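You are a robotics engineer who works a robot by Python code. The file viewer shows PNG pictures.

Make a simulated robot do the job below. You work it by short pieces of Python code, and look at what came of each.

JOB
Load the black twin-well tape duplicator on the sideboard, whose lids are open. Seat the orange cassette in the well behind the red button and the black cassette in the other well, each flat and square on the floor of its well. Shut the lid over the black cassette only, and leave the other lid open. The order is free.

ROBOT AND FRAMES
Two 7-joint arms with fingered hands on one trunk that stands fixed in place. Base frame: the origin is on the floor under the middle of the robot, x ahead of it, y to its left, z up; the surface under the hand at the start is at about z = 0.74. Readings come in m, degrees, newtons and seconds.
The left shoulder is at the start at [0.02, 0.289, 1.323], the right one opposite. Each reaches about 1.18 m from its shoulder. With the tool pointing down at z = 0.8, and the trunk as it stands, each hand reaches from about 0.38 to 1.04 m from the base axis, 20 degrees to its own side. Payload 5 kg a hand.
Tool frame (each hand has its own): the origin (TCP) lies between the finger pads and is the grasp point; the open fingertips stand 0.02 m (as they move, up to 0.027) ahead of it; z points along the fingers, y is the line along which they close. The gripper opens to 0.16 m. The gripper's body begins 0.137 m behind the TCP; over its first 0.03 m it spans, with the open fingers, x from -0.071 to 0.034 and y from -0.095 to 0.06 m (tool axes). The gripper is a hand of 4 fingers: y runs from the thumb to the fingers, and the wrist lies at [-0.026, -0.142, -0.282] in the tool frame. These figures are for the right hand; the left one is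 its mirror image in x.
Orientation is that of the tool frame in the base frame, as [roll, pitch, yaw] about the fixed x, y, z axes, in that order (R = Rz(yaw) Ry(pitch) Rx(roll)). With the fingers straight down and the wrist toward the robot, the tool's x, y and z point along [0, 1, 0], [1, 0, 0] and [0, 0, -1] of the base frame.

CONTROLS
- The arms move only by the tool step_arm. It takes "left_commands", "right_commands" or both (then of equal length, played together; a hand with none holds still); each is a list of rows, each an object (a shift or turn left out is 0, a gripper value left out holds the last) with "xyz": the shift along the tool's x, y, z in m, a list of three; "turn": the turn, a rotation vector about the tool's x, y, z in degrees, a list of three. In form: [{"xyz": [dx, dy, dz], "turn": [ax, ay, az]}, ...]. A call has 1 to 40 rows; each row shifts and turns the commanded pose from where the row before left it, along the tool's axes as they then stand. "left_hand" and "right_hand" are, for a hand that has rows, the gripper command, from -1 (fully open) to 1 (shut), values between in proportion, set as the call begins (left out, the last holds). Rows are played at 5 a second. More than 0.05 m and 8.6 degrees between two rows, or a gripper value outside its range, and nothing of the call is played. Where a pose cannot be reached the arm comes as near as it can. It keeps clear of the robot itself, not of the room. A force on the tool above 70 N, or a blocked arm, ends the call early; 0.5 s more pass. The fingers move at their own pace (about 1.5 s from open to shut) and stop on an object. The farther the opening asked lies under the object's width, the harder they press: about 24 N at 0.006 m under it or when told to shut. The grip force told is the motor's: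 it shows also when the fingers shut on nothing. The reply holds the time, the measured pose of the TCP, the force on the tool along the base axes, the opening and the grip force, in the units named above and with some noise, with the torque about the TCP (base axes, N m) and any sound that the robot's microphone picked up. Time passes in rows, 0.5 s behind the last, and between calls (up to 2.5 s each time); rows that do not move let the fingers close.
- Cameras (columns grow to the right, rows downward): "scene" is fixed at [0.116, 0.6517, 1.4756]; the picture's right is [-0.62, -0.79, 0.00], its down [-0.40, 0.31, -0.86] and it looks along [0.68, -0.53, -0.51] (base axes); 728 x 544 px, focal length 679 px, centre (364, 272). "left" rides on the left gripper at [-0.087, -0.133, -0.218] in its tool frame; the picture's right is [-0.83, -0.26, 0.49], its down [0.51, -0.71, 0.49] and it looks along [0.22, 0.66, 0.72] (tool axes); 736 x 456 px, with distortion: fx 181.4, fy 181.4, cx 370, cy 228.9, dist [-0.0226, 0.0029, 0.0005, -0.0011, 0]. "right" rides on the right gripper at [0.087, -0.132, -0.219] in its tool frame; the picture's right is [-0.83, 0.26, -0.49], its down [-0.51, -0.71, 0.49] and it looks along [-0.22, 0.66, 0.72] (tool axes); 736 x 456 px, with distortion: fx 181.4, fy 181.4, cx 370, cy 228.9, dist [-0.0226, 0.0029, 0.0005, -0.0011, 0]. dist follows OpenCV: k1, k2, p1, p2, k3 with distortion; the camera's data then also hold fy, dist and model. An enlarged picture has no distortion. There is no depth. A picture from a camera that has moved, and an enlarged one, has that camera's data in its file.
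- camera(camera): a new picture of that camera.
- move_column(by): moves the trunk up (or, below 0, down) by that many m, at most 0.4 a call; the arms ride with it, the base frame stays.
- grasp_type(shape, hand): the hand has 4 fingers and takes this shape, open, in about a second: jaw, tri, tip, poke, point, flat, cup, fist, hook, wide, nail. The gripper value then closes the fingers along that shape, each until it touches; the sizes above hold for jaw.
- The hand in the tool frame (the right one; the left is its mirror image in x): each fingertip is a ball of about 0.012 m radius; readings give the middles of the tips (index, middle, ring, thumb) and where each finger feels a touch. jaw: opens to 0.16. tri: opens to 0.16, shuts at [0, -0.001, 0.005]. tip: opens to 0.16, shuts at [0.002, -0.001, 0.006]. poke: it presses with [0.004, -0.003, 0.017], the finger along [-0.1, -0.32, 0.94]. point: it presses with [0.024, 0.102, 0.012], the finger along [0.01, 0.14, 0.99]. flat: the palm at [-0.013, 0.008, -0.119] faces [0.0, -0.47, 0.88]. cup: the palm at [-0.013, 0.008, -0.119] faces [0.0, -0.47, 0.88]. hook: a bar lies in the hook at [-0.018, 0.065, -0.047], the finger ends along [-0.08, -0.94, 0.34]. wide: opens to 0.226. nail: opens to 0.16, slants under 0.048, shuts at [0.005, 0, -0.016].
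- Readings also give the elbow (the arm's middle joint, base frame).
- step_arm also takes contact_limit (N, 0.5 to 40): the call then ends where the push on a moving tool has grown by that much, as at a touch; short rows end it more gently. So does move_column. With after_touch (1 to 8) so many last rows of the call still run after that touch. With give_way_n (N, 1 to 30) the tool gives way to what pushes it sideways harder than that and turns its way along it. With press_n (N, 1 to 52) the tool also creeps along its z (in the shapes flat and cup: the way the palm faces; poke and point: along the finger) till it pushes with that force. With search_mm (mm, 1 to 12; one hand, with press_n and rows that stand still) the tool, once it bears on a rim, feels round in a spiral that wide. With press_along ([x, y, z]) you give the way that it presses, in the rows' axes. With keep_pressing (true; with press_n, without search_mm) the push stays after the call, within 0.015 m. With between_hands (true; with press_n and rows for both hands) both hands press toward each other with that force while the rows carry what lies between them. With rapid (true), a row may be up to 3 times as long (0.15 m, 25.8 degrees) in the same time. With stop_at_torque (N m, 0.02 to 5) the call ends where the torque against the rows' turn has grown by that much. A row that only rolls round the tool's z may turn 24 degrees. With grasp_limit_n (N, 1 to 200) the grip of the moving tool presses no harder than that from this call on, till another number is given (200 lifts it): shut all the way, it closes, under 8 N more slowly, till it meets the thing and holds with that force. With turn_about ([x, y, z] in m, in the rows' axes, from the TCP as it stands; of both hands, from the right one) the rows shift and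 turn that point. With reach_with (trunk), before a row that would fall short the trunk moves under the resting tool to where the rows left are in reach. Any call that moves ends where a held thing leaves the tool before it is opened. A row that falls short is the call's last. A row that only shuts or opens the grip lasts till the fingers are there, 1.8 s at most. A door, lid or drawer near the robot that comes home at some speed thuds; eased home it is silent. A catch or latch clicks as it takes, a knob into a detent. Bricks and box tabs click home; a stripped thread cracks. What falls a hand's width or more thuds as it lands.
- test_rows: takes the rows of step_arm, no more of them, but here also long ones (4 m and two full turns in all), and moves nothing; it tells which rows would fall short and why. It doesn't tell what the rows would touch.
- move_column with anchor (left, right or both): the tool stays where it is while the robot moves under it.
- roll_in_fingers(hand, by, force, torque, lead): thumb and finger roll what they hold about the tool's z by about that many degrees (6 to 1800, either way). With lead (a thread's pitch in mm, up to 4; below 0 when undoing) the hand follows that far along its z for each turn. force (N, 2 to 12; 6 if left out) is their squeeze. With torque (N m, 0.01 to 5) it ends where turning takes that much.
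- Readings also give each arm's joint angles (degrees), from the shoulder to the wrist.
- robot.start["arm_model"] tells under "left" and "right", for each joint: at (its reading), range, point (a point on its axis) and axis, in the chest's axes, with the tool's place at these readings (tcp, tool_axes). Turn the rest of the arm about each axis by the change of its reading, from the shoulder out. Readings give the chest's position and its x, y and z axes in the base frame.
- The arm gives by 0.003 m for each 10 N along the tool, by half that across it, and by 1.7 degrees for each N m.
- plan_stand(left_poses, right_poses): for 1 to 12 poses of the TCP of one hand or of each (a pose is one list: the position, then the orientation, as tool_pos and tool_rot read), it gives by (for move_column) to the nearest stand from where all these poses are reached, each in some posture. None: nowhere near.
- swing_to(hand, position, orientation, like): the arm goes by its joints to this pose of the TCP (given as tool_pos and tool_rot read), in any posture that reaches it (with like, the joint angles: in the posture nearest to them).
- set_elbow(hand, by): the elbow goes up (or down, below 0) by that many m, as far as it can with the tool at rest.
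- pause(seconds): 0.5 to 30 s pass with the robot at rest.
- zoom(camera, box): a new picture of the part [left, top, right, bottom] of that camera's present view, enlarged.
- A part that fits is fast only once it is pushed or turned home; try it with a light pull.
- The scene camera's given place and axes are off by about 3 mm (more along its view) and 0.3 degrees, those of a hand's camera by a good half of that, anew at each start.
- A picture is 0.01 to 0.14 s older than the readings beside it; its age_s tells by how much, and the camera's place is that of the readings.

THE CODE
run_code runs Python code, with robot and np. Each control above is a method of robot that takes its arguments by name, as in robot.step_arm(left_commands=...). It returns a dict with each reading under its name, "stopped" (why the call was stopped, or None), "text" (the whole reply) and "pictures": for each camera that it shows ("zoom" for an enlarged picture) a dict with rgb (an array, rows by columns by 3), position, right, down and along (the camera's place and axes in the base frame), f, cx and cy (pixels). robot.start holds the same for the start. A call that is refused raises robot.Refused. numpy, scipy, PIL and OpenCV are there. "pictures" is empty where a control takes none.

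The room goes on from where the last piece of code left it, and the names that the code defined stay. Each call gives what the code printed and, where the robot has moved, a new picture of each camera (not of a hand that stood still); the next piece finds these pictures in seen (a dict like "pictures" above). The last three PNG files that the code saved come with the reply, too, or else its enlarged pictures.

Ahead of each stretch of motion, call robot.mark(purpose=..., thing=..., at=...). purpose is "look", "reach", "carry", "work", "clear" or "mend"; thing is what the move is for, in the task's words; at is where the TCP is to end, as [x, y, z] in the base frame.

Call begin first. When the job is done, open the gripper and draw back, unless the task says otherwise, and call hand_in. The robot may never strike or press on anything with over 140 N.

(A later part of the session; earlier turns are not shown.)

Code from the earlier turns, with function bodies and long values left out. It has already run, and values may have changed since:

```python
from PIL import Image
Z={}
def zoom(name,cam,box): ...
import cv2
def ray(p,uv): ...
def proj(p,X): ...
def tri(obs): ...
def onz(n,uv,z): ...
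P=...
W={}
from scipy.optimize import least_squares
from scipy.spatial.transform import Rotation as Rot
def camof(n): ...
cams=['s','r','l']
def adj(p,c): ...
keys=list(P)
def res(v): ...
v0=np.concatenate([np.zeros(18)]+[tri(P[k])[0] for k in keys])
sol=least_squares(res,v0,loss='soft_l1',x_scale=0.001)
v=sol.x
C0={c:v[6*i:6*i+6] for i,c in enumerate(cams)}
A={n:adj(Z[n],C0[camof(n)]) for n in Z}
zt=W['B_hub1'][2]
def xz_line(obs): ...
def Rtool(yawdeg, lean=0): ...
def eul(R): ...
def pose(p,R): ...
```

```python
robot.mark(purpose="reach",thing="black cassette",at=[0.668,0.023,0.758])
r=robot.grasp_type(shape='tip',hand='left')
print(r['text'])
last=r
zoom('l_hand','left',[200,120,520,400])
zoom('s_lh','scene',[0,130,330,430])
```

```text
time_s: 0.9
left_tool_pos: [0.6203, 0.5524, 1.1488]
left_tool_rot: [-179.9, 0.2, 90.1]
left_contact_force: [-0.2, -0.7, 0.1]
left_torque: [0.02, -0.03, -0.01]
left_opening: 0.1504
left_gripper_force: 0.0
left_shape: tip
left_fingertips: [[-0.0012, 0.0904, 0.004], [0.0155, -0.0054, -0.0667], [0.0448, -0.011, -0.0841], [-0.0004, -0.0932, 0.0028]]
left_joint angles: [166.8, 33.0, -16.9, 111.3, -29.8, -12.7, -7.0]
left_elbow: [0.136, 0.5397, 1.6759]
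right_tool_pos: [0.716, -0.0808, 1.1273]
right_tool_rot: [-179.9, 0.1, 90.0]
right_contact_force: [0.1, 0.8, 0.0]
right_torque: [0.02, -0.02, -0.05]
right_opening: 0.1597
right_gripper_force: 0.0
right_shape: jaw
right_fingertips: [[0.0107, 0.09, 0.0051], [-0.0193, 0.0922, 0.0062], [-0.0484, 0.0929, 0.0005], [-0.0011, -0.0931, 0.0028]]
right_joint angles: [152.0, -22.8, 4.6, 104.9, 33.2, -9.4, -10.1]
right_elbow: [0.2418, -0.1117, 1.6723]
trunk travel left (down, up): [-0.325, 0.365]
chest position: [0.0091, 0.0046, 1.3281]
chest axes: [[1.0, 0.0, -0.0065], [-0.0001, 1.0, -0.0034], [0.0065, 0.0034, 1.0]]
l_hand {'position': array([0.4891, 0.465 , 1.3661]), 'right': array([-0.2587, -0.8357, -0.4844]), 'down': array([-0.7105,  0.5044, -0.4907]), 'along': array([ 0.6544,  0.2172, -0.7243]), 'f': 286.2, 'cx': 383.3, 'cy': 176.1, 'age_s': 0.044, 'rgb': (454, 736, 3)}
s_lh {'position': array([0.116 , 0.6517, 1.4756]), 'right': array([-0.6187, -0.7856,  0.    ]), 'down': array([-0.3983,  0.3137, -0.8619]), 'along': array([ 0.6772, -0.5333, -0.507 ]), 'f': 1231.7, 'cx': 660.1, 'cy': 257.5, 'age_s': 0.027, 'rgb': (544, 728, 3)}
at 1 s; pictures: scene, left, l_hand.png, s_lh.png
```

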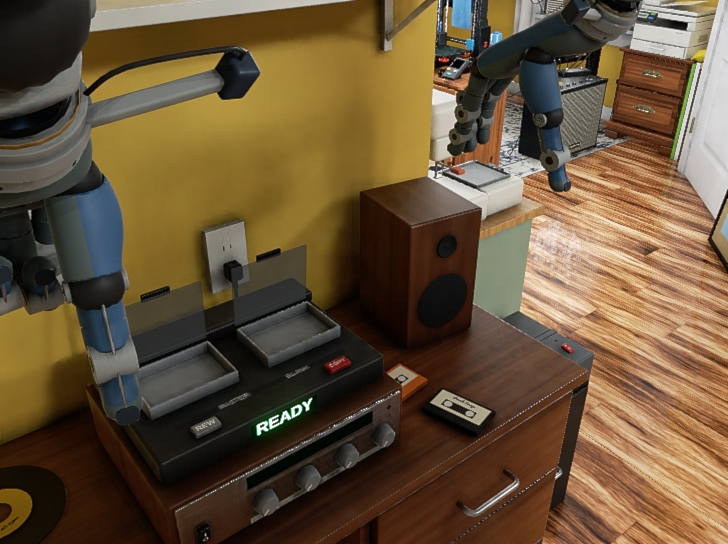

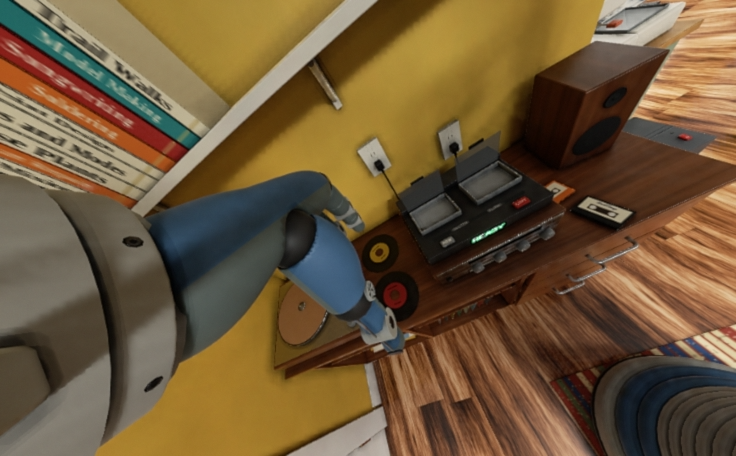

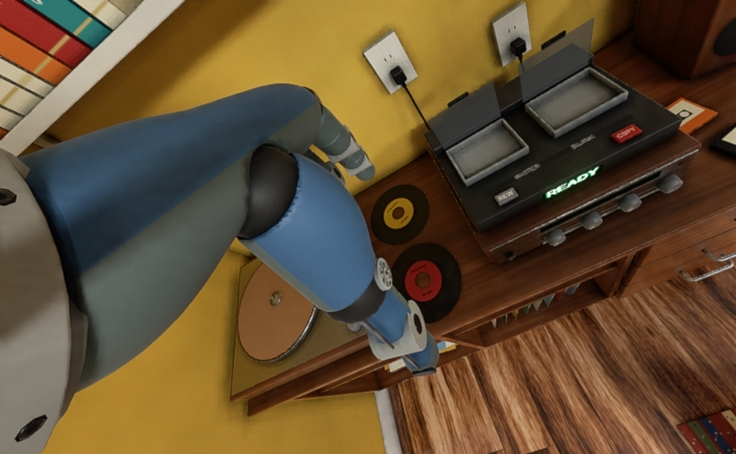

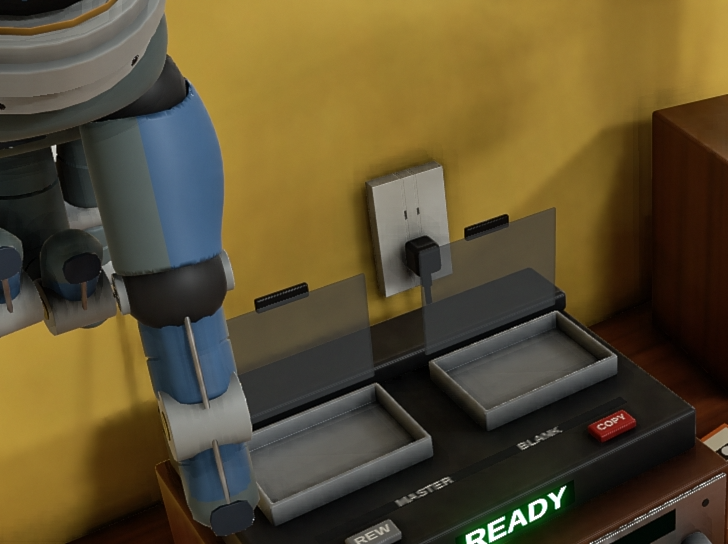

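```python
from scipy.interpolate import CubicSpline, PchipInterpolator
from scipy.spatial.transform import Slerp, RotationSpline
def cur(r,h):
    return np.array(r[h+'_tool_pos'],float), Rot.from_euler('xyz',r[h+'_tool_rot'],degrees=True).as_matrix()
def rows_from(poses):
    out=[]
    for (p0,R0),(p1,R1) in zip(poses[:-1],poses[1:]):
        out.append({'xyz':[float(a) for a in R0.T@(p1-p0)],'turn':[float(a) for a in Rot.from_matrix(R0.T@R1).as_rotvec(degrees=True)]})
    return out
def prof(n,ramp=0.28):
    t=np.linspace(0,1,2001); v=np.clip(np.minimum(t,1-t)/ramp,0,1); v=np.sin(v*np.pi/2)**1.5
    s=np.cumsum(v); s=(s-s[0])/(s[-1]-s[0]); return np.interp(np.linspace(0,1,n+1),t,s)
def path(wps,n=None,vmax=0.042,wmax=7.0):
    ps=np.array([w[0] for w in wps],float); Rs=Rot.from_matrix(np.array([w[1] for w in wps]))
    d=np.linalg.norm(np.diff(ps,axis=0),axis=1); a=np.degrees((Rs[:-1].inv()*Rs[1:]).magnitude())
    u=np.r_[0,np.cumsum(np.maximum(np.hypot(d/vmax,a/wmax),1e-3))]
    rv=(Rs*Rs[0].inv()).as_rotvec()
    fp=PchipInterpolator(u,ps); fr=PchipInterpolator(u,rv)
    U=np.linspace(0,u[-1],600); dp=np.linalg.norm(np.diff(fp(U),axis=0),axis=1); dr=np.degrees(np.linalg.norm(np.diff(fr(U),axis=0),axis=1))
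    S=np.r_[0,np.cumsum(np.maximum(dp/vmax,dr/wmax)+1e-9)]
    if n is None: n=max(3,int(np.ceil(S[-1]*1.32)))
    uu=np.interp(prof(n)*S[-1],S,U)
    return [(fp(x),(Rot.from_rotvec(fr(x))*Rs[0]).as_matrix()) for x in uu]
def brief(r,h='left'):
    print('t',r['time_s'],'stopped:',r['stopped'])
    for k in ('tool_pos','tool_rot','contact_force','torque','opening','gripper_force','fingertips','joint angles','elbow'):
        print(' ',h,k,r.get(h+'_'+k))
    for l in r['text'].split('\n'):
        if not l.startswith(('left_','right_','time_s','trunk','chest axes')) or 'touch' in l: print('  |',l)
def gval(o): return float(1-o/0.08)
pL,RL=cur(last,'left'); pR,RR=cur(last,'right')
RB=Rtool(15.1,8)
pathL=path([(pL,RL),([0.635,0.25,1.05],Rtool(8,4)),([0.662,0.045,0.95],Rtool(14,7.5)),([0.668,0.0235,0.82],RB)])
n=len(pathL)-1; print(n)
pathR=path([(pR,RR),([0.60,-0.37,1.13],RR)],n=n-7)
rowsL=rows_from(pathL); rowsR=rows_from(pathR)+[{}]*7
print(np.array([p for p,_ in pathL]))
print(max(np.linalg.norm(x['xyz']) for x in rowsL))
t=robot.test_rows(left_commands=rowsL,right_commands=rowsR); print(t['text'])
seq=[(pL,RL),(np.array([0.662,0.045,0.95]),Rtool(14,7.5)),(np.array([0.668,0.0235,0.757]),RB),(np.array([0.668,0.0235,0.93]),Rtool(20,8)),(np.array([0.78,0.33,0.97]),Rtool(80,8)),(np.array([0.829,0.398,0.97]),Rtool(90,8)),(np.array([0.829,0.398,0.922]),Rtool(90,8)),
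     (np.array([0.78,0.398,0.97]),Rtool(90,15)),(np.array([0.76,0.04,0.95]),Rtool(98,28)),(np.array([0.777,0.0625,0.77]),Rtool(98,28)),(np.array([0.77,0.03,0.757]),Rtool(98,28)),(np.array([0.76,0.04,0.95]),Rtool(95,28)),(np.array([0.829,0.228,0.96]),Rtool(90,28)),(np.array([0.829,0.228,0.92]),Rtool(90,28))]
rr=rows_from(seq)
t=robot.test_rows(left_commands=rr,right_commands=[{'xyz':[-0.29,-0.116,0]}]+[{}]*(len(rr)-1)); print(t['text'])
```

```text
22
[[0.6203 0.5524 1.1488]
 [0.6203 0.5503 1.1483]
 [0.6204 0.541  1.146 ]
 [0.6206 0.5225 1.1413]
 [0.6212 0.495  1.1339]
 [0.6223 0.4605 1.1239]
 [0.624  0.4219 1.112 ]
 [0.626  0.3825 1.0991]
 [0.6284 0.3435 1.0854]
 [0.631  0.3046 1.0712]
 [0.6338 0.266  1.0563]
 [0.6369 0.2274 1.0416]
 [0.641  0.1883 1.0284]
 [0.6459 0.1493 1.0152]
 [0.6511 0.111  1.0003]
 [0.6566 0.0746 0.9814]
 [0.6617 0.0461 0.9524]
 [0.6647 0.034  0.914 ]
 [0.6664 0.0276 0.8787]
 [0.6673 0.0246 0.8505]
 [0.6678 0.0237 0.8316]
 [0.668  0.0235 0.8221]
 [0.668  0.0235 0.82  ]]
0.04145851660112352
every row is in reach
left fingertips at the last pose, as now bent (base frame): [[0.756, 0.045, 0.814], [0.656, 0.046, 0.888], [0.642, 0.074, 0.898], [0.578, -0.002, 0.815]]
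right fingertips at the last pose, as now bent (base frame): [[0.69, -0.36, 1.124], [0.691, -0.39, 1.123], [0.692, -0.419, 1.129], [0.506, -0.371, 1.126]]
every row is in reach
left fingertips at the last pose, as now bent (base frame): [[0.832, 0.318, 0.916], [0.78, 0.222, 0.976], [0.748, 0.216, 0.974], [0.83, 0.134, 0.916]]
right fingertips at the last pose, as now bent (base frame): [[0.69, -0.361, 1.122], [0.691, -0.391, 1.121], [0.692, -0.42, 1.127], [0.506, -0.372, 1.124]]
at 3 s; pictures: scene
```

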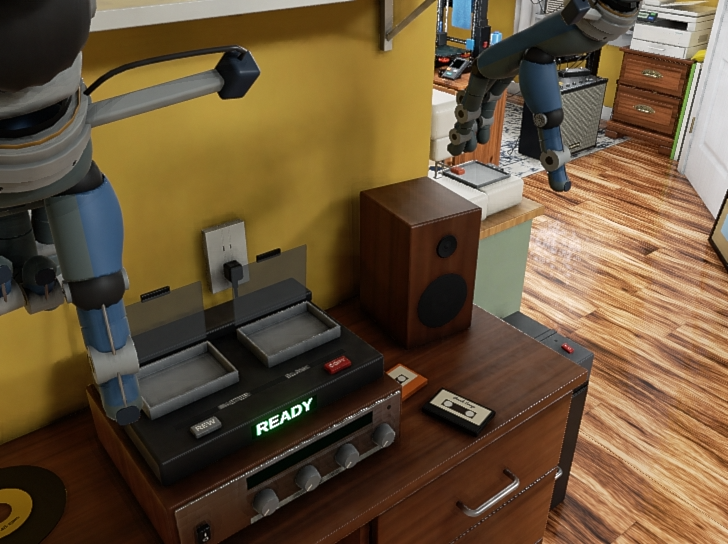

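```python
robot.mark(purpose="reach",thing="black cassette",at=[0.668,0.0235,0.82])
r=robot.step_arm(left_commands=rowsL,right_commands=rowsR,left_hand=gval(0.112))
last=r; brief(r); print(r['right_tool_pos'],r['right_tool_rot'])
cmdL=pathL[-1]
p=robot.camera(camera='left')['pictures']['left']; Z['l1']=p
print(proj(p,[0.668,0.0235,0.751]),proj(p,[0.777,0.0625,0.751]),proj(p,[0.83,0.228,0.9]))
```

```text
t 8.9 stopped: None
  left tool_pos [0.6671, 0.0228, 0.8181]
  left tool_rot [179.9, 8.0, 104.9]
  left contact_force [0.4, -0.1, -0.6]
  left torque [-0.01, 0.01, 0.01]
  left opening 0.1113
  left gripper_force 0.0
  left fingertips [[0.0003, 0.068, 0.007], [0.016, -0.0048, -0.0732], [0.0454, -0.0103, -0.0873], [-0.0006, -0.0699, 0.0046]]
  left joint angles [114.1, -10.4, 22.5, 103.3, 47.1, 38.2, -19.1]
  left elbow [0.4317, 0.1963, 1.4748]
  | left joints allow a turn about the tool's z of: [230.0, -310.0]
  | right joints allow a turn about the tool's z of: [40.0, -210.0]
  | chest position: [0.0094, -0.0025, 1.3291]
[0.5982, -0.3719, 1.1296] [-179.9, 0.0, 89.9]
[383.4165 282.6804] [362.9829 236.281 ] [257.25   193.7995]
at 9 s; pictures: scene, right, left
```

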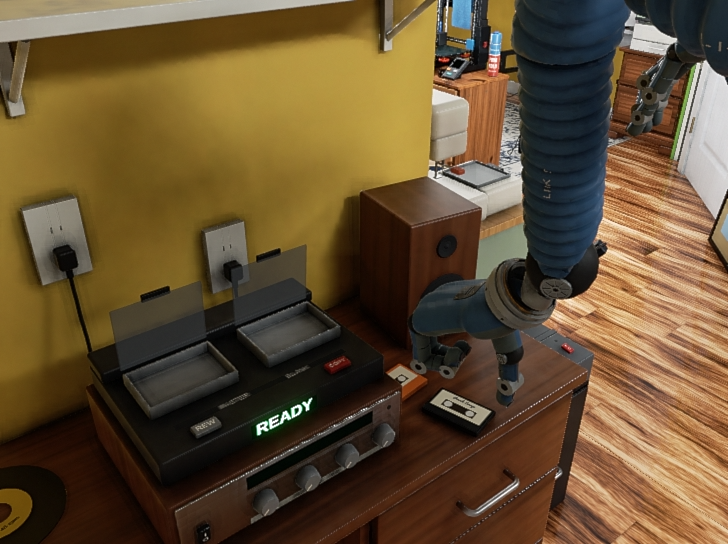

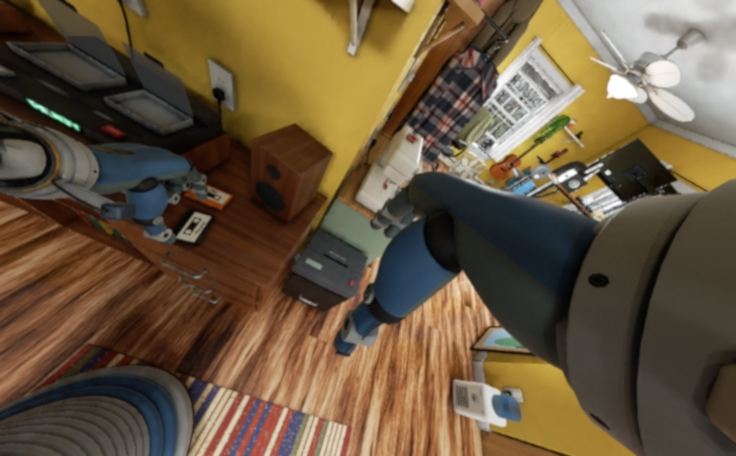

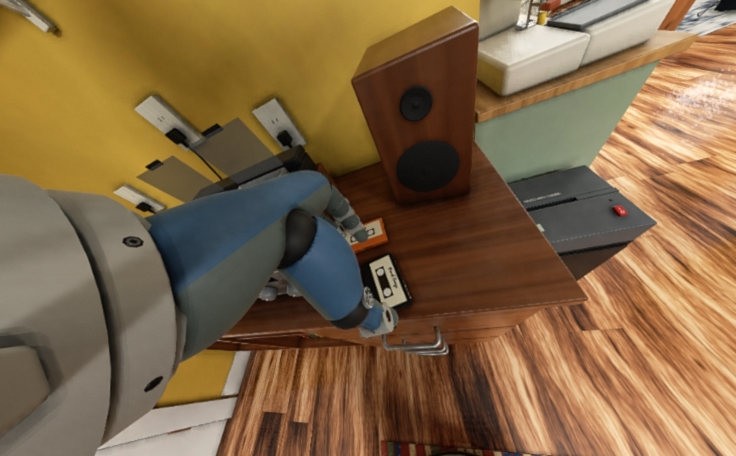

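```python
def show(name,pts,cam=None,scale=1):
    p=Z[name] if cam is None else cam
    im=Z[name]['rgb'].copy()
    for X in pts:
        u=proj(p,X); cv2.drawMarker(im,(int(round(u[0])),int(round(u[1]))),(0,255,0),cv2.MARKER_CROSS,7,1)
    Image.fromarray(im).save(name+'.png')
zoom('l1_b','left',[330,205,450,335])
zoom('s1_b','scene',[385,315,545,445])
zoom('r1_b','right',[130,160,250,260])
for k in ['B_hub1','B_hub2','B_lab1','B_lab2','B_lab3','B_lab4','O_br','O_fr','O_hubR']: print(k,proj('l1_b',W[k]),proj('r1_b',W[k]))
pL,RL=cur(last,'left')
tips=[pL+RL@np.array(t) for t in last['left_fingertips']]
for t in tips: print(t,proj('l1_b',t),proj(adj(Z['s1_b'],C0['s']),t),proj('s1_b',t))
```

```text
l1_b {'position': array([ 0.5528, -0.065 ,  1.0468]), 'right': array([-0.0206, -0.9306, -0.3655]), 'down': array([-0.7968,  0.236 , -0.5561]), 'along': array([ 0.6038,  0.2798, -0.7464]), 'f': 627.3, 'cx': 297.3, 'cy': 83.1, 'age_s': 0.023, 'rgb': (454, 736, 3)}
s1_b {'position': array([0.116 , 0.6517, 1.4756]), 'right': array([-0.6187, -0.7856,  0.    ]), 'down': array([-0.3983,  0.3137, -0.8619]), 'along': array([ 0.6772, -0.5333, -0.507 ]), 'f': 2842.4, 'cx': -58.6, 'cy': -179.9, 'age_s': 0.021, 'rgb': (544, 728, 3)}
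r1_b {'position': array([ 0.4654, -0.2841,  1.3488]), 'right': array([ 0.2594, -0.8347,  0.4859]), 'down': array([-0.7105, -0.5056, -0.4893]), 'along': array([ 0.6541, -0.2183, -0.7242]), 'f': 799.0, 'cx': 1178.9, 'cy': 313.8, 'age_s': 0.02, 'rgb': (454, 736, 3)}
B_hub1 [334.0296 234.0022] [406.9447 277.8675]
B_hub2 [358.8455 304.7632] [369.1605 329.0893]
B_lab1 [363.4323 175.9144] [476.8094 261.5438]
B_lab2 [428.389  333.6648] [398.0639 375.7747]
B_lab3 [347.4433 367.5465] [311.9385 356.3515]
B_lab4 [296.5967 206.3211] [401.0885 240.6335]
O_br [337.7573  45.3759] [573.6324 169.0263]
O_fr [356.2271 122.3667] [517.6563 226.8383]
O_hubR [300.9258  96.5927] [500.4324 176.6643]
[0.733  0.0396 0.8112] [267.3174 107.3017] [196.1353 199.6943] [201.9382 174.68  ]
[0.6556 0.0467 0.8884] [154.586  179.5147] [343.8545 138.1765] [349.1455 112.507 ]
[0.6423 0.0753 0.8982] [ 57.3982 219.5302] [314.1364 164.6355] [319.3472 138.6463]
[0.5999 0.0036 0.8135] [355.1246 389.7821] [527.215  338.0463] [532.2999 312.0343]
at 9 s; pictures: l1_b.png, s1_b.png, r1_b.png
```

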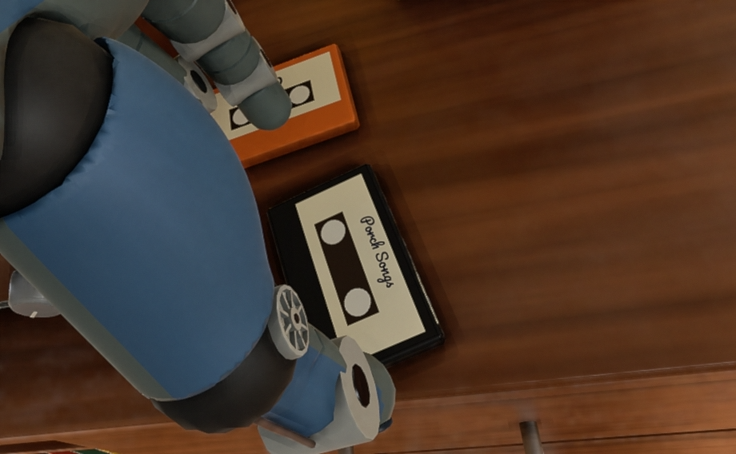

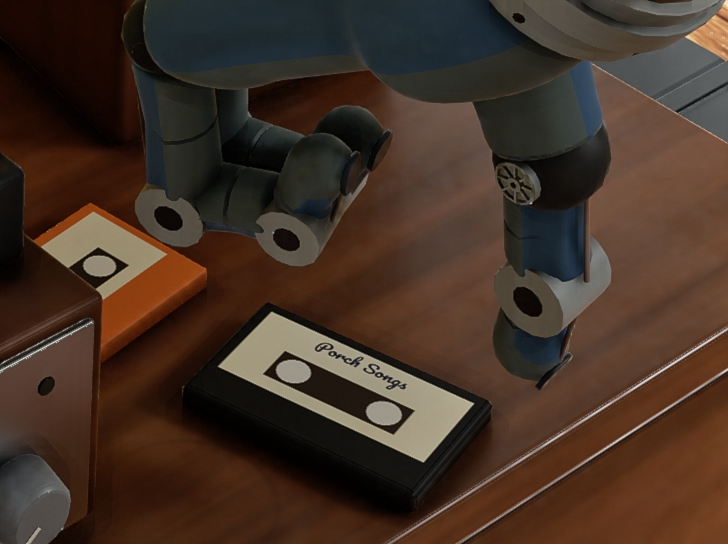

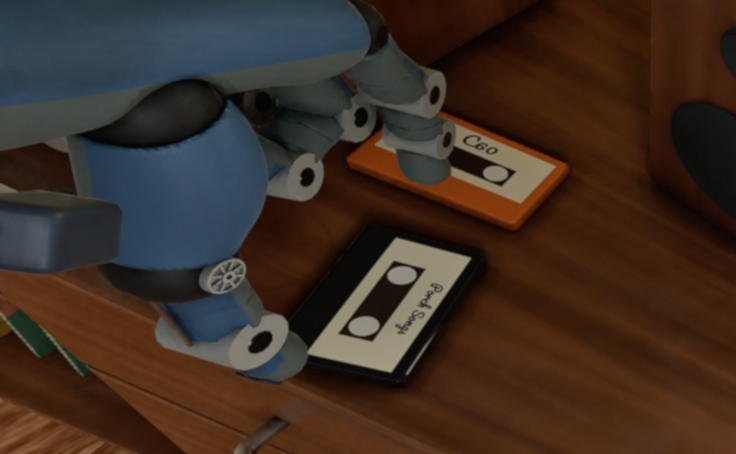

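```python
def RX(a): return Rot.from_euler('x',a,degrees=True).as_matrix()
pL,RL=cur(last,'left')
RG=Rtool(15.1,8)@RX(-1.0)
tipI=np.array([0.0003,0.066,0.007]); tipT=np.array([-0.0006,-0.068,0.0046]); mid=(tipI+tipT)/2
print('tip heights',(RG@tipI)[2],(RG@tipT)[2])
cB=np.array([0.6684,0.0239,0.751])
pg=cB-RG@mid   # ball centres at the height of the top edge = balls touch the table
print(pg)
seg=path([(pL,RL),(pg+[0,0,0.03],RG)],n=6)
zs=[0.025,0.020,0.015,0.011,0.008,0.006,0.0045,0.003,0.0015,0,-0.0012,-0.0024]
poses=[(pL+(pg+[0,0,0.03]-pL)*s,(Slerp([0,1],Rot.from_matrix([RL,RG]))(s)).as_matrix()) for s in np.linspace(0,1,7)]+[(pg+[0,0,z],RG) for z in zs]
rows=rows_from(poses)+[{'xyz':[float(a) for a in RG.T@np.array([0,0,0.0012])]}]
robot.mark(purpose="reach",thing="black cassette",at=[float(a) for a in pg])
r=robot.step_arm(left_commands=rows,left_hand=gval(0.1075),contact_limit=2.5,after_touch=1)
last=r; brief(r)
zoom('l2_b','left',[330,205,450,345])
zoom('s2_b','scene',[385,335,545,455])
zoom('r2_b','right',[150,170,250,260])
```

```text
tip heights -0.005831923639157877 -0.005646249607160653
[0.669  0.0251 0.7567]
t 13.6 stopped: None
  left tool_pos [0.6691, 0.0255, 0.7602]
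  left tool_rot [179.0, 7.9, 105.0]
  left contact_force [0.3, 0.3, 0.6]
  left torque [0.01, -0.02, 0.02]
  left opening 0.1069
  left gripper_force 0.1
  left fingertips [[0.0, 0.066, 0.0079], [0.0156, -0.0049, -0.0735], [0.0454, -0.0103, -0.0873], [-0.0003, -0.0669, 0.0038]]
  left joint angles [106.6, -11.1, 20.9, 98.8, 42.9, 41.2, -16.2]
  left elbow [0.4465, 0.1915, 1.4195]
  | left joints allow a turn about the tool's z of: [220.0, -310.0]
  | a touch in row 18; it went on from row 19
  | chest position: [0.0095, -0.0026, 1.3292]
l2_b {'position': array([ 0.5523, -0.0646,  0.985 ]), 'right': array([-0.0093, -0.9277, -0.373 ]), 'down': array([-0.7893,  0.2358, -0.5669]), 'along': array([ 0.6139,  0.2892, -0.7345]), 'f': 581.7, 'cx': 302.1, 'cy': 77.1, 'age_s': 0.021, 'rgb': (454, 736, 3)}
s2_b {'position': array([0.116 , 0.6517, 1.4756]), 'right': array([-0.6187, -0.7856,  0.    ]), 'down': array([-0.3983,  0.3137, -0.8619]), 'along': array([ 0.6772, -0.5333, -0.507 ]), 'f': 3079.3, 'cx': -93.9, 'cy': -285.6, 'age_s': 0.02, 'rgb': (544, 728, 3)}
r2_b {'position': array([ 0.4654, -0.2841,  1.3489]), 'right': array([ 0.2596, -0.8346,  0.4858]), 'down': array([-0.7105, -0.5058, -0.4892]), 'along': array([ 0.654 , -0.2181, -0.7243]), 'f': 890.7, 'cx': 1219.3, 'cy': 298.1, 'age_s': 0.019, 'rgb': (454, 736, 3)}
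at 14 s; pictures: scene, left, l2_b.png, s2_b.png, r2_b.png
```

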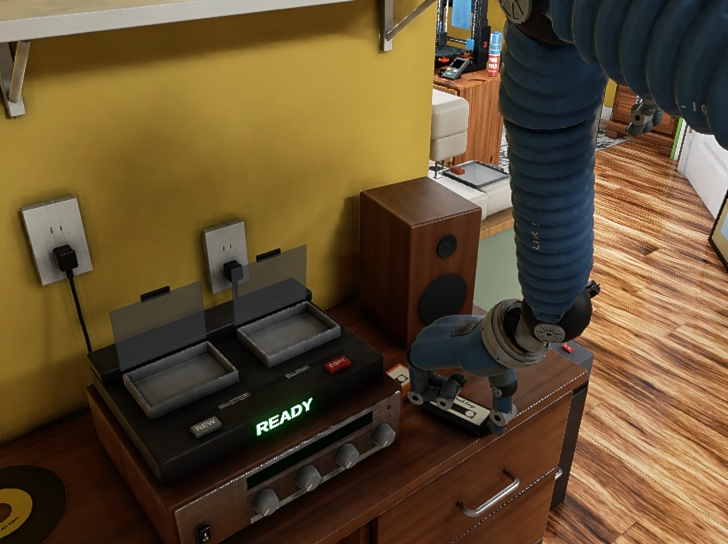

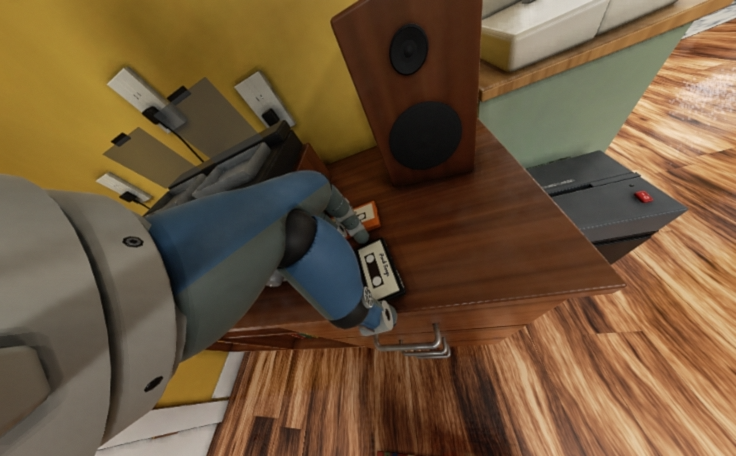

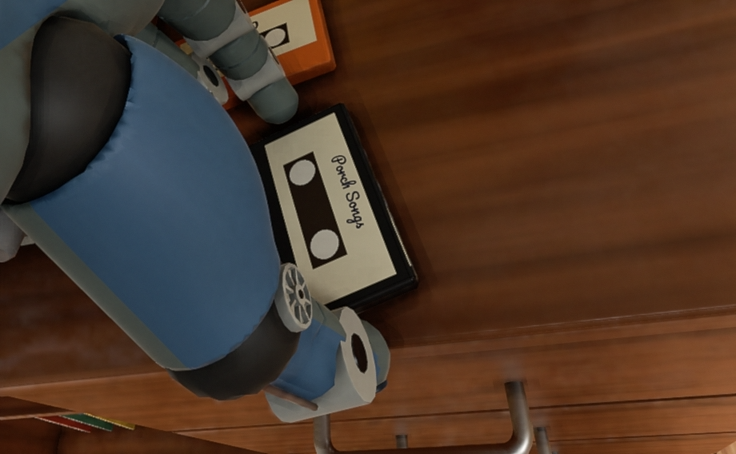

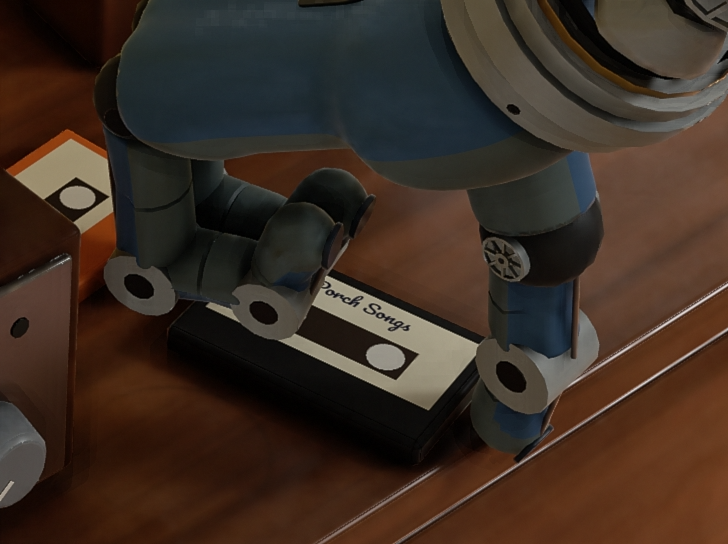

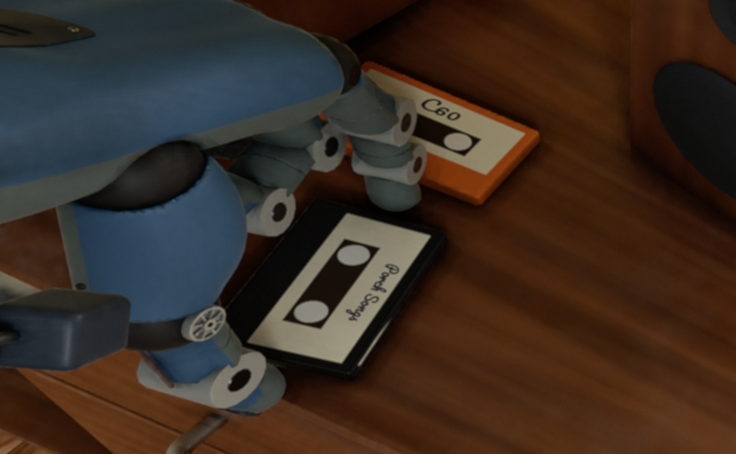

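```python
pL,RL=cur(last,'left')
RG2=Rtool(15.1,8)@RX(-1.6)
p2=np.array([0.6694,0.0250,0.7588])
rows=rows_from([(pL,RL),(p2,RG2)])+[{}]*4
print(rows[0])
robot.mark(purpose="reach",thing="black cassette",at=[float(a) for a in p2])
r=robot.step_arm(left_commands=rows,left_hand=1.0,grasp_limit_n=10)
last=r; brief(r)
zoom('l3_b','left',[330,205,450,345])
zoom('r3_b','right',[150,170,250,260])
```

```text
{'xyz': [-0.00036286578544289657, 0.00013479756399177736, 0.0014663417195512952], 'turn': [-0.6138305876667226, -0.09772777351306007, -0.10128265208738645]}
t 15.3 stopped: None
  left tool_pos [0.6692, 0.0246, 0.7596]
  left tool_rot [178.7, 7.9, 105.5]
  left contact_force [-0.6, -0.5, 2.2]
  left torque [-0.04, 0.17, -0.01]
  left opening 0.094
  left gripper_force 9.8
  left fingertips [[-0.0001, 0.0602, 0.0059], [0.0163, -0.0063, -0.0869], [0.0451, -0.0096, -0.0991], [-0.0002, -0.0608, 0.005]]
  left joint angles [106.4, -11.5, 21.0, 98.7, 43.1, 41.9, -15.8]
  left elbow [0.4499, 0.1907, 1.4166]
  | left_touch: [[-0.0012, 0.0508, 0.0089], -, -, [0.0002, -0.0512, 0.0084]]
  | left joints allow a turn about the tool's z of: [220.0, -310.0]
  | chest position: [0.0092, -0.0026, 1.3292]
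l3_b {'position': array([ 0.5506, -0.0669,  0.983 ]), 'right': array([ 0.0021, -0.9279, -0.3726]), 'down': array([-0.7872,  0.2282, -0.573 ]), 'along': array([ 0.6168,  0.2946, -0.73  ]), 'f': 581.7, 'cx': 302.1, 'cy': 77.1, 'age_s': 0.045, 'rgb': (454, 736, 3)}
r3_b {'position': array([ 0.4653, -0.2841,  1.3489]), 'right': array([ 0.2596, -0.8347,  0.4858]), 'down': array([-0.7105, -0.5057, -0.4893]), 'along': array([ 0.654 , -0.2181, -0.7243]), 'f': 890.7, 'cx': 1219.3, 'cy': 298.1, 'age_s': 0.042, 'rgb': (454, 736, 3)}
at 15 s; pictures: scene, left, l3_b.png, r3_b.png
```

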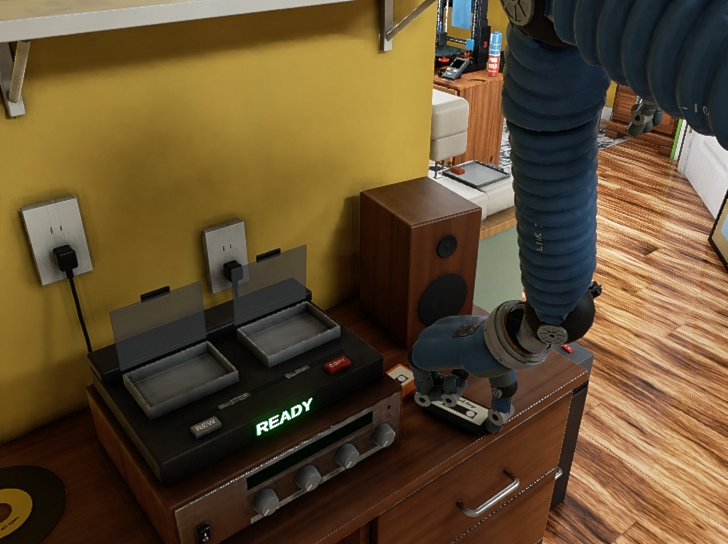

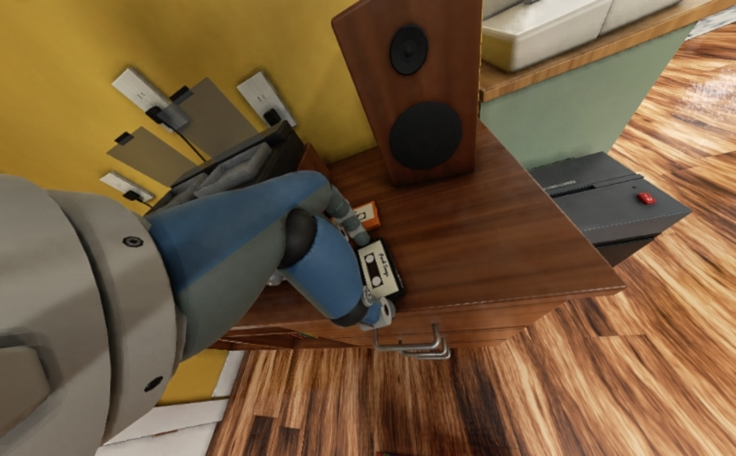

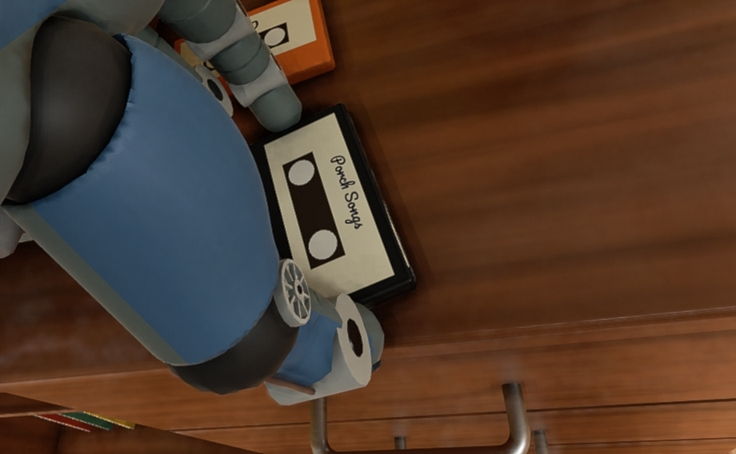

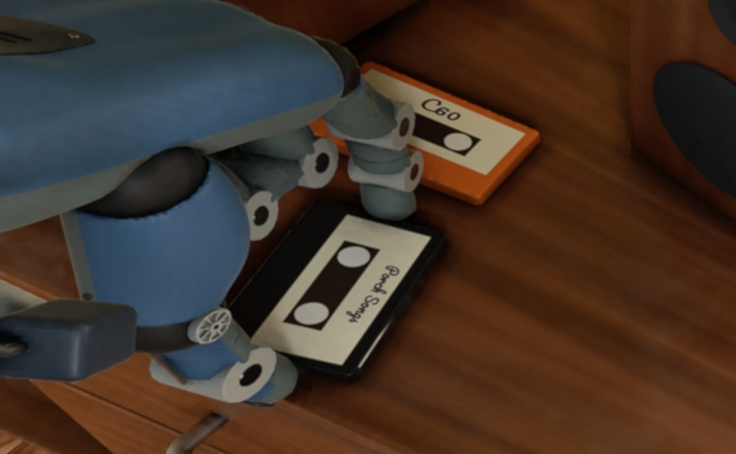

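```python
pL,RL=cur(last,'left')
GB=(pL.copy(),RL.copy())
zs=[0,0.002,0.006,0.013,0.024,0.036,0.046,0.05]
poses=[(pL+[0,0,z],RL) for z in zs]
robot.mark(purpose="carry",thing="black cassette",at=[0.829,0.398,0.925])
r=robot.step_arm(left_commands=rows_from(poses))
last=r; brief(r)
zoom('l4_b','left',[330,205,450,345])
zoom('s4_b','scene',[385,305,545,445])
zoom('r4_b','right',[130,160,250,260])
```

```text
t 17.1 stopped: None
  left tool_pos [0.6695, 0.0249, 0.8089]
  left tool_rot [178.4, 7.9, 105.5]
  left contact_force [1.1, -0.9, -0.8]
  left torque [0.02, -0.01, 0.0]
  left opening 0.0945
  left gripper_force 9.9
  left fingertips [[-0.0001, 0.0602, 0.0059], [0.0156, -0.0043, -0.091], [0.0451, -0.007, -0.103], [-0.0002, -0.0608, 0.005]]
  left joint angles [112.6, -11.2, 22.2, 103.1, 45.9, 40.9, -16.9]
  left elbow [0.4366, 0.1886, 1.4623]
  | left_touch: [[0.0017, 0.0514, 0.0089], -, -, [-0.0004, -0.0484, 0.0078]]
  | left joints allow a turn about the tool's z of: [230.0, -310.0]
  | chest position: [0.0093, -0.0026, 1.3291]
l4_b {'position': array([ 0.5496, -0.0671,  1.0325]), 'right': array([ 0.0034, -0.9276, -0.3737]), 'down': array([-0.7854,  0.2288, -0.5752]), 'along': array([ 0.619 ,  0.2955, -0.7277]), 'f': 581.7, 'cx': 302.1, 'cy': 77.1, 'age_s': 0.036, 'rgb': (454, 736, 3)}
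s4_b {'position': array([0.116 , 0.6517, 1.4756]), 'right': array([-0.6187, -0.7856,  0.    ]), 'down': array([-0.3983,  0.3137, -0.8619]), 'along': array([ 0.6772, -0.5333, -0.507 ]), 'f': 2639.4, 'cx': -28.5, 'cy': -128.2, 'age_s': 0.034, 'rgb': (544, 728, 3)}
r4_b {'position': array([ 0.4655, -0.2841,  1.3489]), 'right': array([ 0.2598, -0.8347,  0.4857]), 'down': array([-0.7106, -0.5057, -0.489 ]), 'along': array([ 0.6538, -0.2181, -0.7245]), 'f': 799.0, 'cx': 1178.9, 'cy': 313.8, 'age_s': 0.033, 'rgb': (454, 736, 3)}
at 17 s; pictures: scene, left, l4_b.png, s4_b.png, r4_b.png
```

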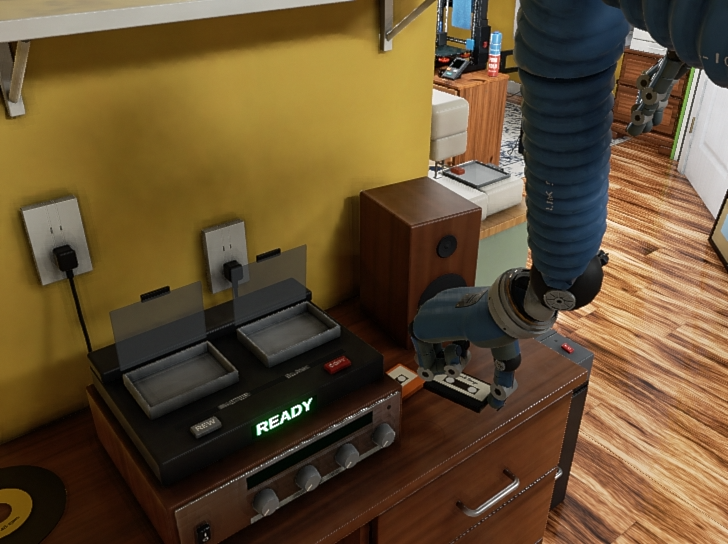

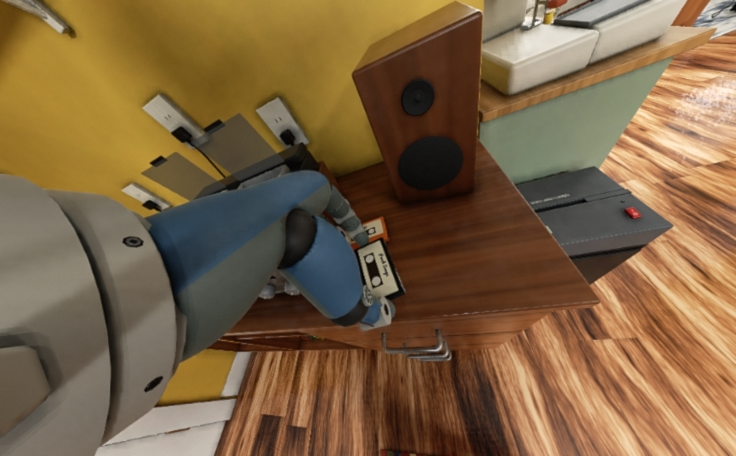

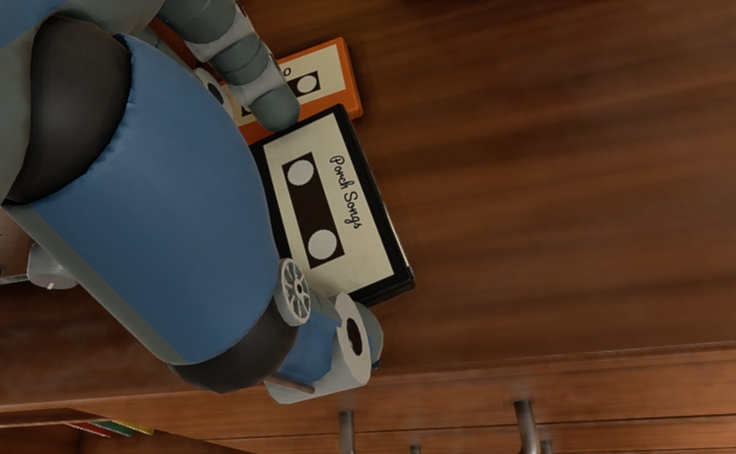

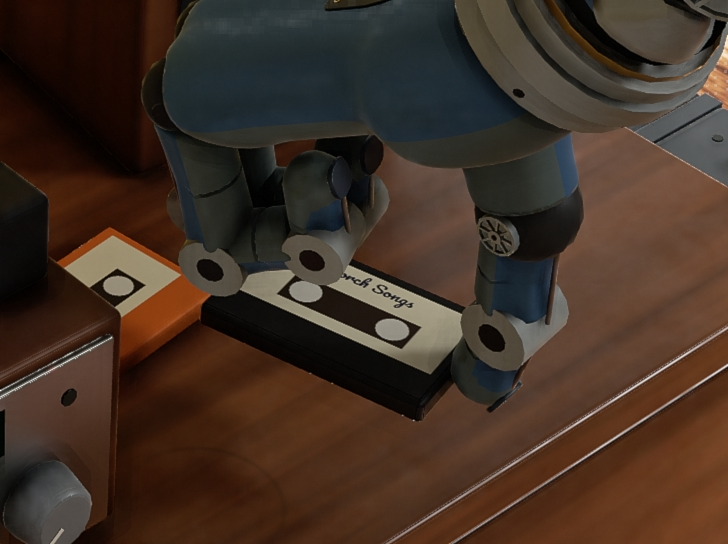

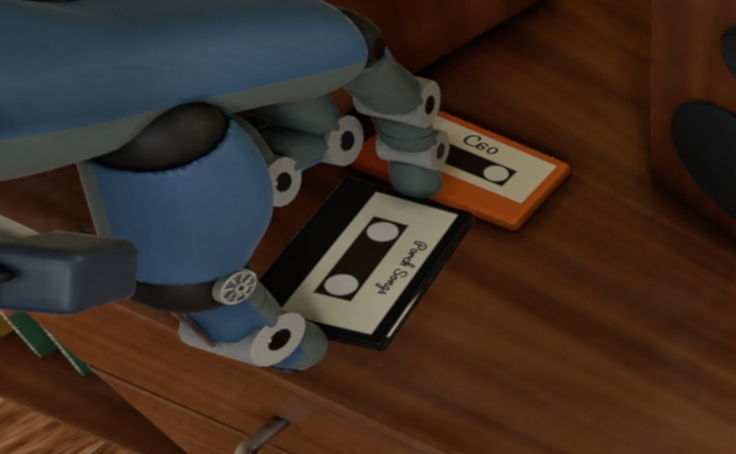

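```python
def RZ(a): return Rot.from_euler('z',a,degrees=True).as_matrix()
pL,RL=cur(last,'left')
Rg=GB[1]
cB_t=Rg.T@(np.array([0.6686,0.0240,0.7515])-GB[0]); cB_t[1]=0.0; print('top centre in tool',cB_t)
RW=RZ(90-15.1)@Rg
pW=np.array([0.829,0.398,0.950])-RW@cB_t
pathL=path([(pL,RL),([0.675,0.04,0.93],RZ(6)@Rg),([0.72,0.20,0.985],RZ(38)@Rg),([0.795,0.36,0.985],RZ(70)@Rg),(pW,RW)],vmax=0.038,wmax=6)
print(len(pathL),np.array([p for p,_ in pathL]))
rows=rows_from(pathL)
t=robot.test_rows(left_commands=rows); print(t['text'])
if 'every row is in reach' in t['text']:
    robot.mark(purpose="carry",thing="black cassette",at=[float(a) for a in pW])
    r=robot.step_arm(left_commands=rows)
    last=r; brief(r)
    zoom('l5_b','left',[310,190,470,370])
    zoom('s5_b','scene',[90,270,290,440])
    zoom('r5_b','right',[0,10,200,150])
```

```text
top centre in tool [0.0007 0.     0.0081]
22 [[0.6695 0.0249 0.8089]
 [0.6695 0.0249 0.811 ]
 [0.6696 0.025  0.8202]
 [0.6698 0.0257 0.8384]
 [0.6706 0.0276 0.8652]
 [0.6721 0.0318 0.8985]
 [0.6757 0.042  0.9334]
 [0.6826 0.0675 0.9541]
 [0.6903 0.0972 0.9668]
 [0.6985 0.1284 0.9757]
 [0.7073 0.1597 0.9817]
 [0.7168 0.1905 0.9848]
 [0.727  0.2196 0.985 ]
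 [0.7376 0.2472 0.985 ]
 [0.749  0.2746 0.985 ]
 [0.7623 0.3028 0.985 ]
 [0.7785 0.3331 0.985 ]
 [0.7961 0.3616 0.9849]
 [0.8116 0.3804 0.9744]
 [0.8221 0.3911 0.9642]
 [0.8274 0.3966 0.9591]
 [0.8286 0.3978 0.9581]]
every row is in reach
left fingertips at the last pose, as now bent (base frame): [[0.83, 0.457, 0.952], [0.803, 0.391, 1.045], [0.771, 0.388, 1.053], [0.831, 0.337, 0.951]]
t 22.5 stopped: None
  left tool_pos [0.8301, 0.3972, 0.9583]
  left tool_rot [178.7, 7.8, -179.7]
  left contact_force [-0.1, 0.2, 0.4]
  left torque [-0.03, 0.04, 0.04]
  left opening 0.0938
  left gripper_force 9.9
  left fingertips [[-0.0005, 0.0609, 0.0063], [0.0145, -0.0032, -0.0922], [0.0451, -0.007, -0.103], [-0.0002, -0.0608, 0.005]]
  left joint angles [115.2, 5.5, 14.1, 70.0, 114.0, 61.5, -44.2]
  left elbow [0.4371, 0.3245, 1.4856]
  | left_touch: [[-0.0005, 0.051, 0.0101], -, -, [0.0011, -0.049, 0.0069]]
  | left joints allow a turn about the tool's z of: [190.0, -40.0]
  | chest position: [0.0109, -0.0005, 1.3279]
l5_b {'position': array([0.8875, 0.2596, 1.1822]), 'right': array([ 0.8956, -0.2421, -0.3731]), 'down': array([-0.4274, -0.7008, -0.5711]), 'along': array([-0.1231,  0.6709, -0.7312]), 'f': 450.2, 'cx': 316.4, 'cy': 97.4, 'age_s': 0.041, 'rgb': (454, 736, 3)}
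s5_b {'position': array([0.116 , 0.6517, 1.4756]), 'right': array([-0.6187, -0.7856,  0.    ]), 'down': array([-0.3983,  0.3137, -0.8619]), 'along': array([ 0.6772, -0.5333, -0.507 ]), 'f': 2173.6, 'cx': 920.8, 'cy': 6.4, 'age_s': 0.039, 'rgb': (544, 728, 3)}
r5_b {'position': array([ 0.4652, -0.2827,  1.3488]), 'right': array([ 0.2597, -0.8344,  0.4862]), 'down': array([-0.71  , -0.5062, -0.4895]), 'along': array([ 0.6546, -0.2181, -0.7239]), 'f': 556.0, 'cx': 1199.1, 'cy': 701.4, 'age_s': 0.038, 'rgb': (454, 736, 3)}
at 22 s; pictures: scene, left, l5_b.png, s5_b.png, r5_b.png
```

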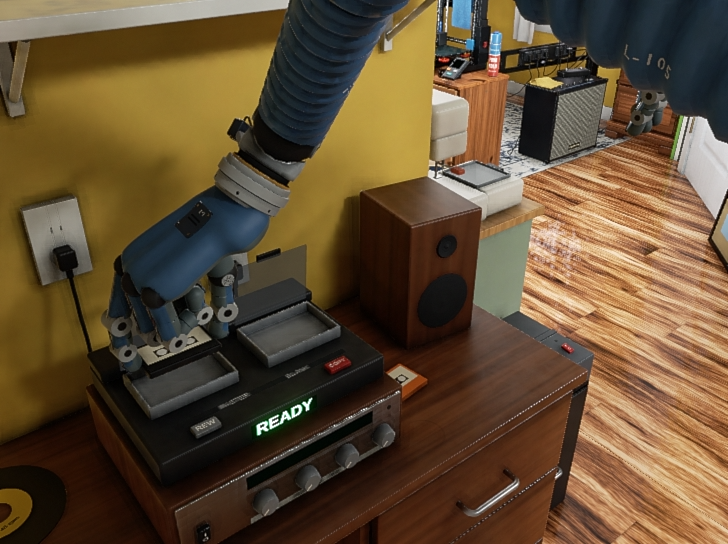

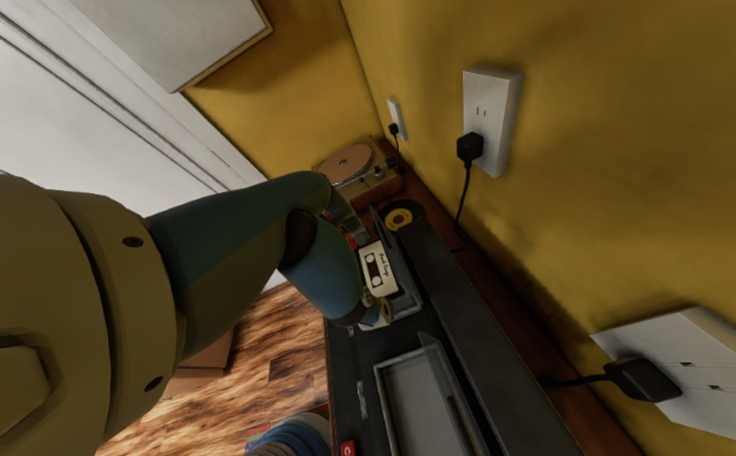

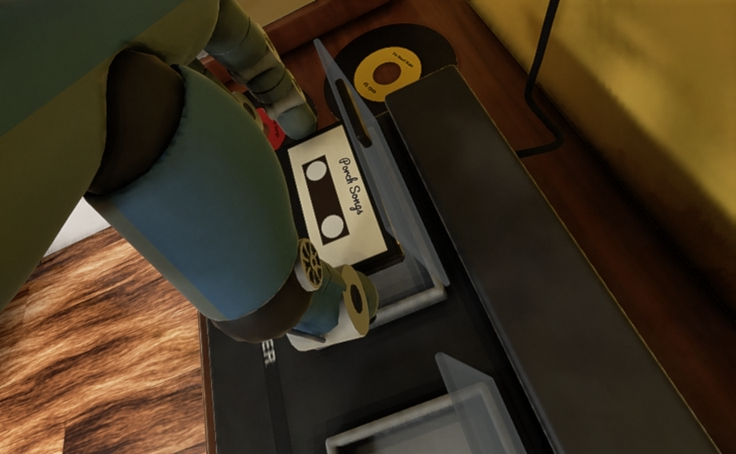

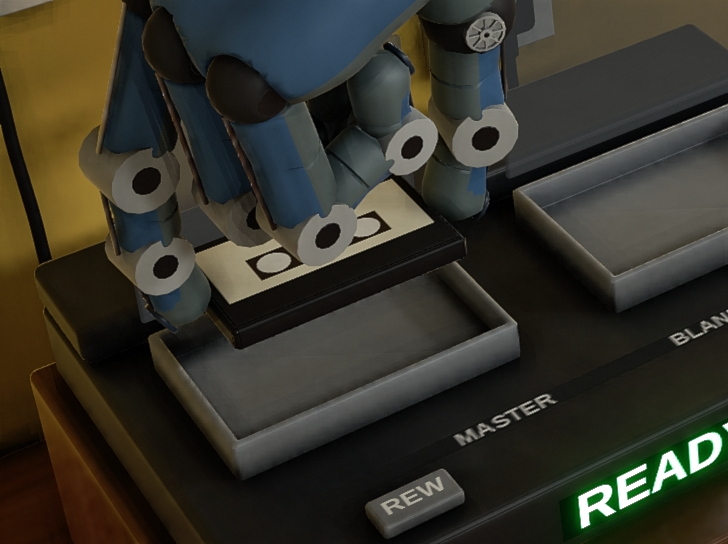

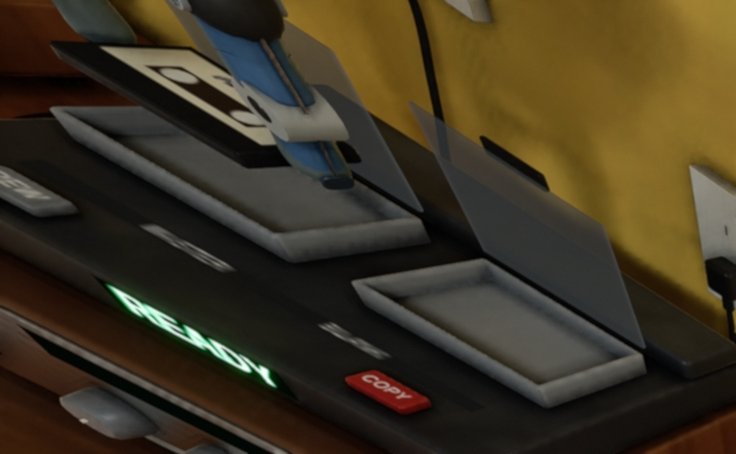

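```python
def rect(c,lx,ly,z,yaw=0):
    Rz=RZ(yaw); return [np.array([c[0],c[1],z])+Rz@np.array([sx*lx/2,sy*ly/2,0]) for sx,sy in((1,1),(1,-1),(-1,-1),(-1,1))]
def overlay(name,polys,cam=None,out=None):
    p=Z[name] if cam is None else cam
    im=Z[name]['rgb'].copy()
    for poly,col in polys:
        u=np.array([proj(p,X) for X in poly])
        cv2.polylines(im,[np.round(u*16).astype(np.int32)],True,col,1,cv2.LINE_AA,4)
    Image.fromarray(im).save((out or name+'_o')+'.png')
pL,RL=cur(last,'left')
cassB_t=[Rg.T@(X-np.array([0.6686,0.0240,0.7515]))+cB_t for X in rect([0.6686,0.0240],0.100,0.064,0.7515,15.1)]
cw=[pL+RL@x for x in cassB_t]; print(np.array(cw))
wl=rect([0.829,0.398],0.088,0.124,0.9065); wr=rect([0.829,0.228],0.088,0.124,0.9065)
lidL=[W['Llid_tr'],W['Llid_br'],W['Llid_br']+[0,0.124,0],W['Llid_tr']+[0,0.124,0]]
polys=[(wl,(0,255,0)),(wr,(0,255,0)),(cw,(255,0,0)),(lidL,(0,200,255))]
zoom('l5_c','left',[335,190,465,385])
overlay('l5_b',polys); overlay('s5_b',polys,adj(Z['s5_b'],C0['s'])); overlay('r5_b',polys,adj(Z['r5_b'],C0['r']))
```

```text
[[0.7986 0.4474 0.9503]
 [0.8626 0.4473 0.9502]
 [0.8624 0.3473 0.9502]
 [0.7984 0.3474 0.9503]]
l5_c {'position': array([0.8875, 0.2596, 1.1822]), 'right': array([ 0.8956, -0.2421, -0.3731]), 'down': array([-0.4274, -0.7008, -0.5711]), 'along': array([-0.1231,  0.6709, -0.7312]), 'f': 414.9, 'cx': 297.1, 'cy': 89.7, 'age_s': 0.041, 'rgb': (454, 736, 3)}
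at 22 s; pictures: l5_b_o.png, s5_b_o.png, r5_b_o.png
```

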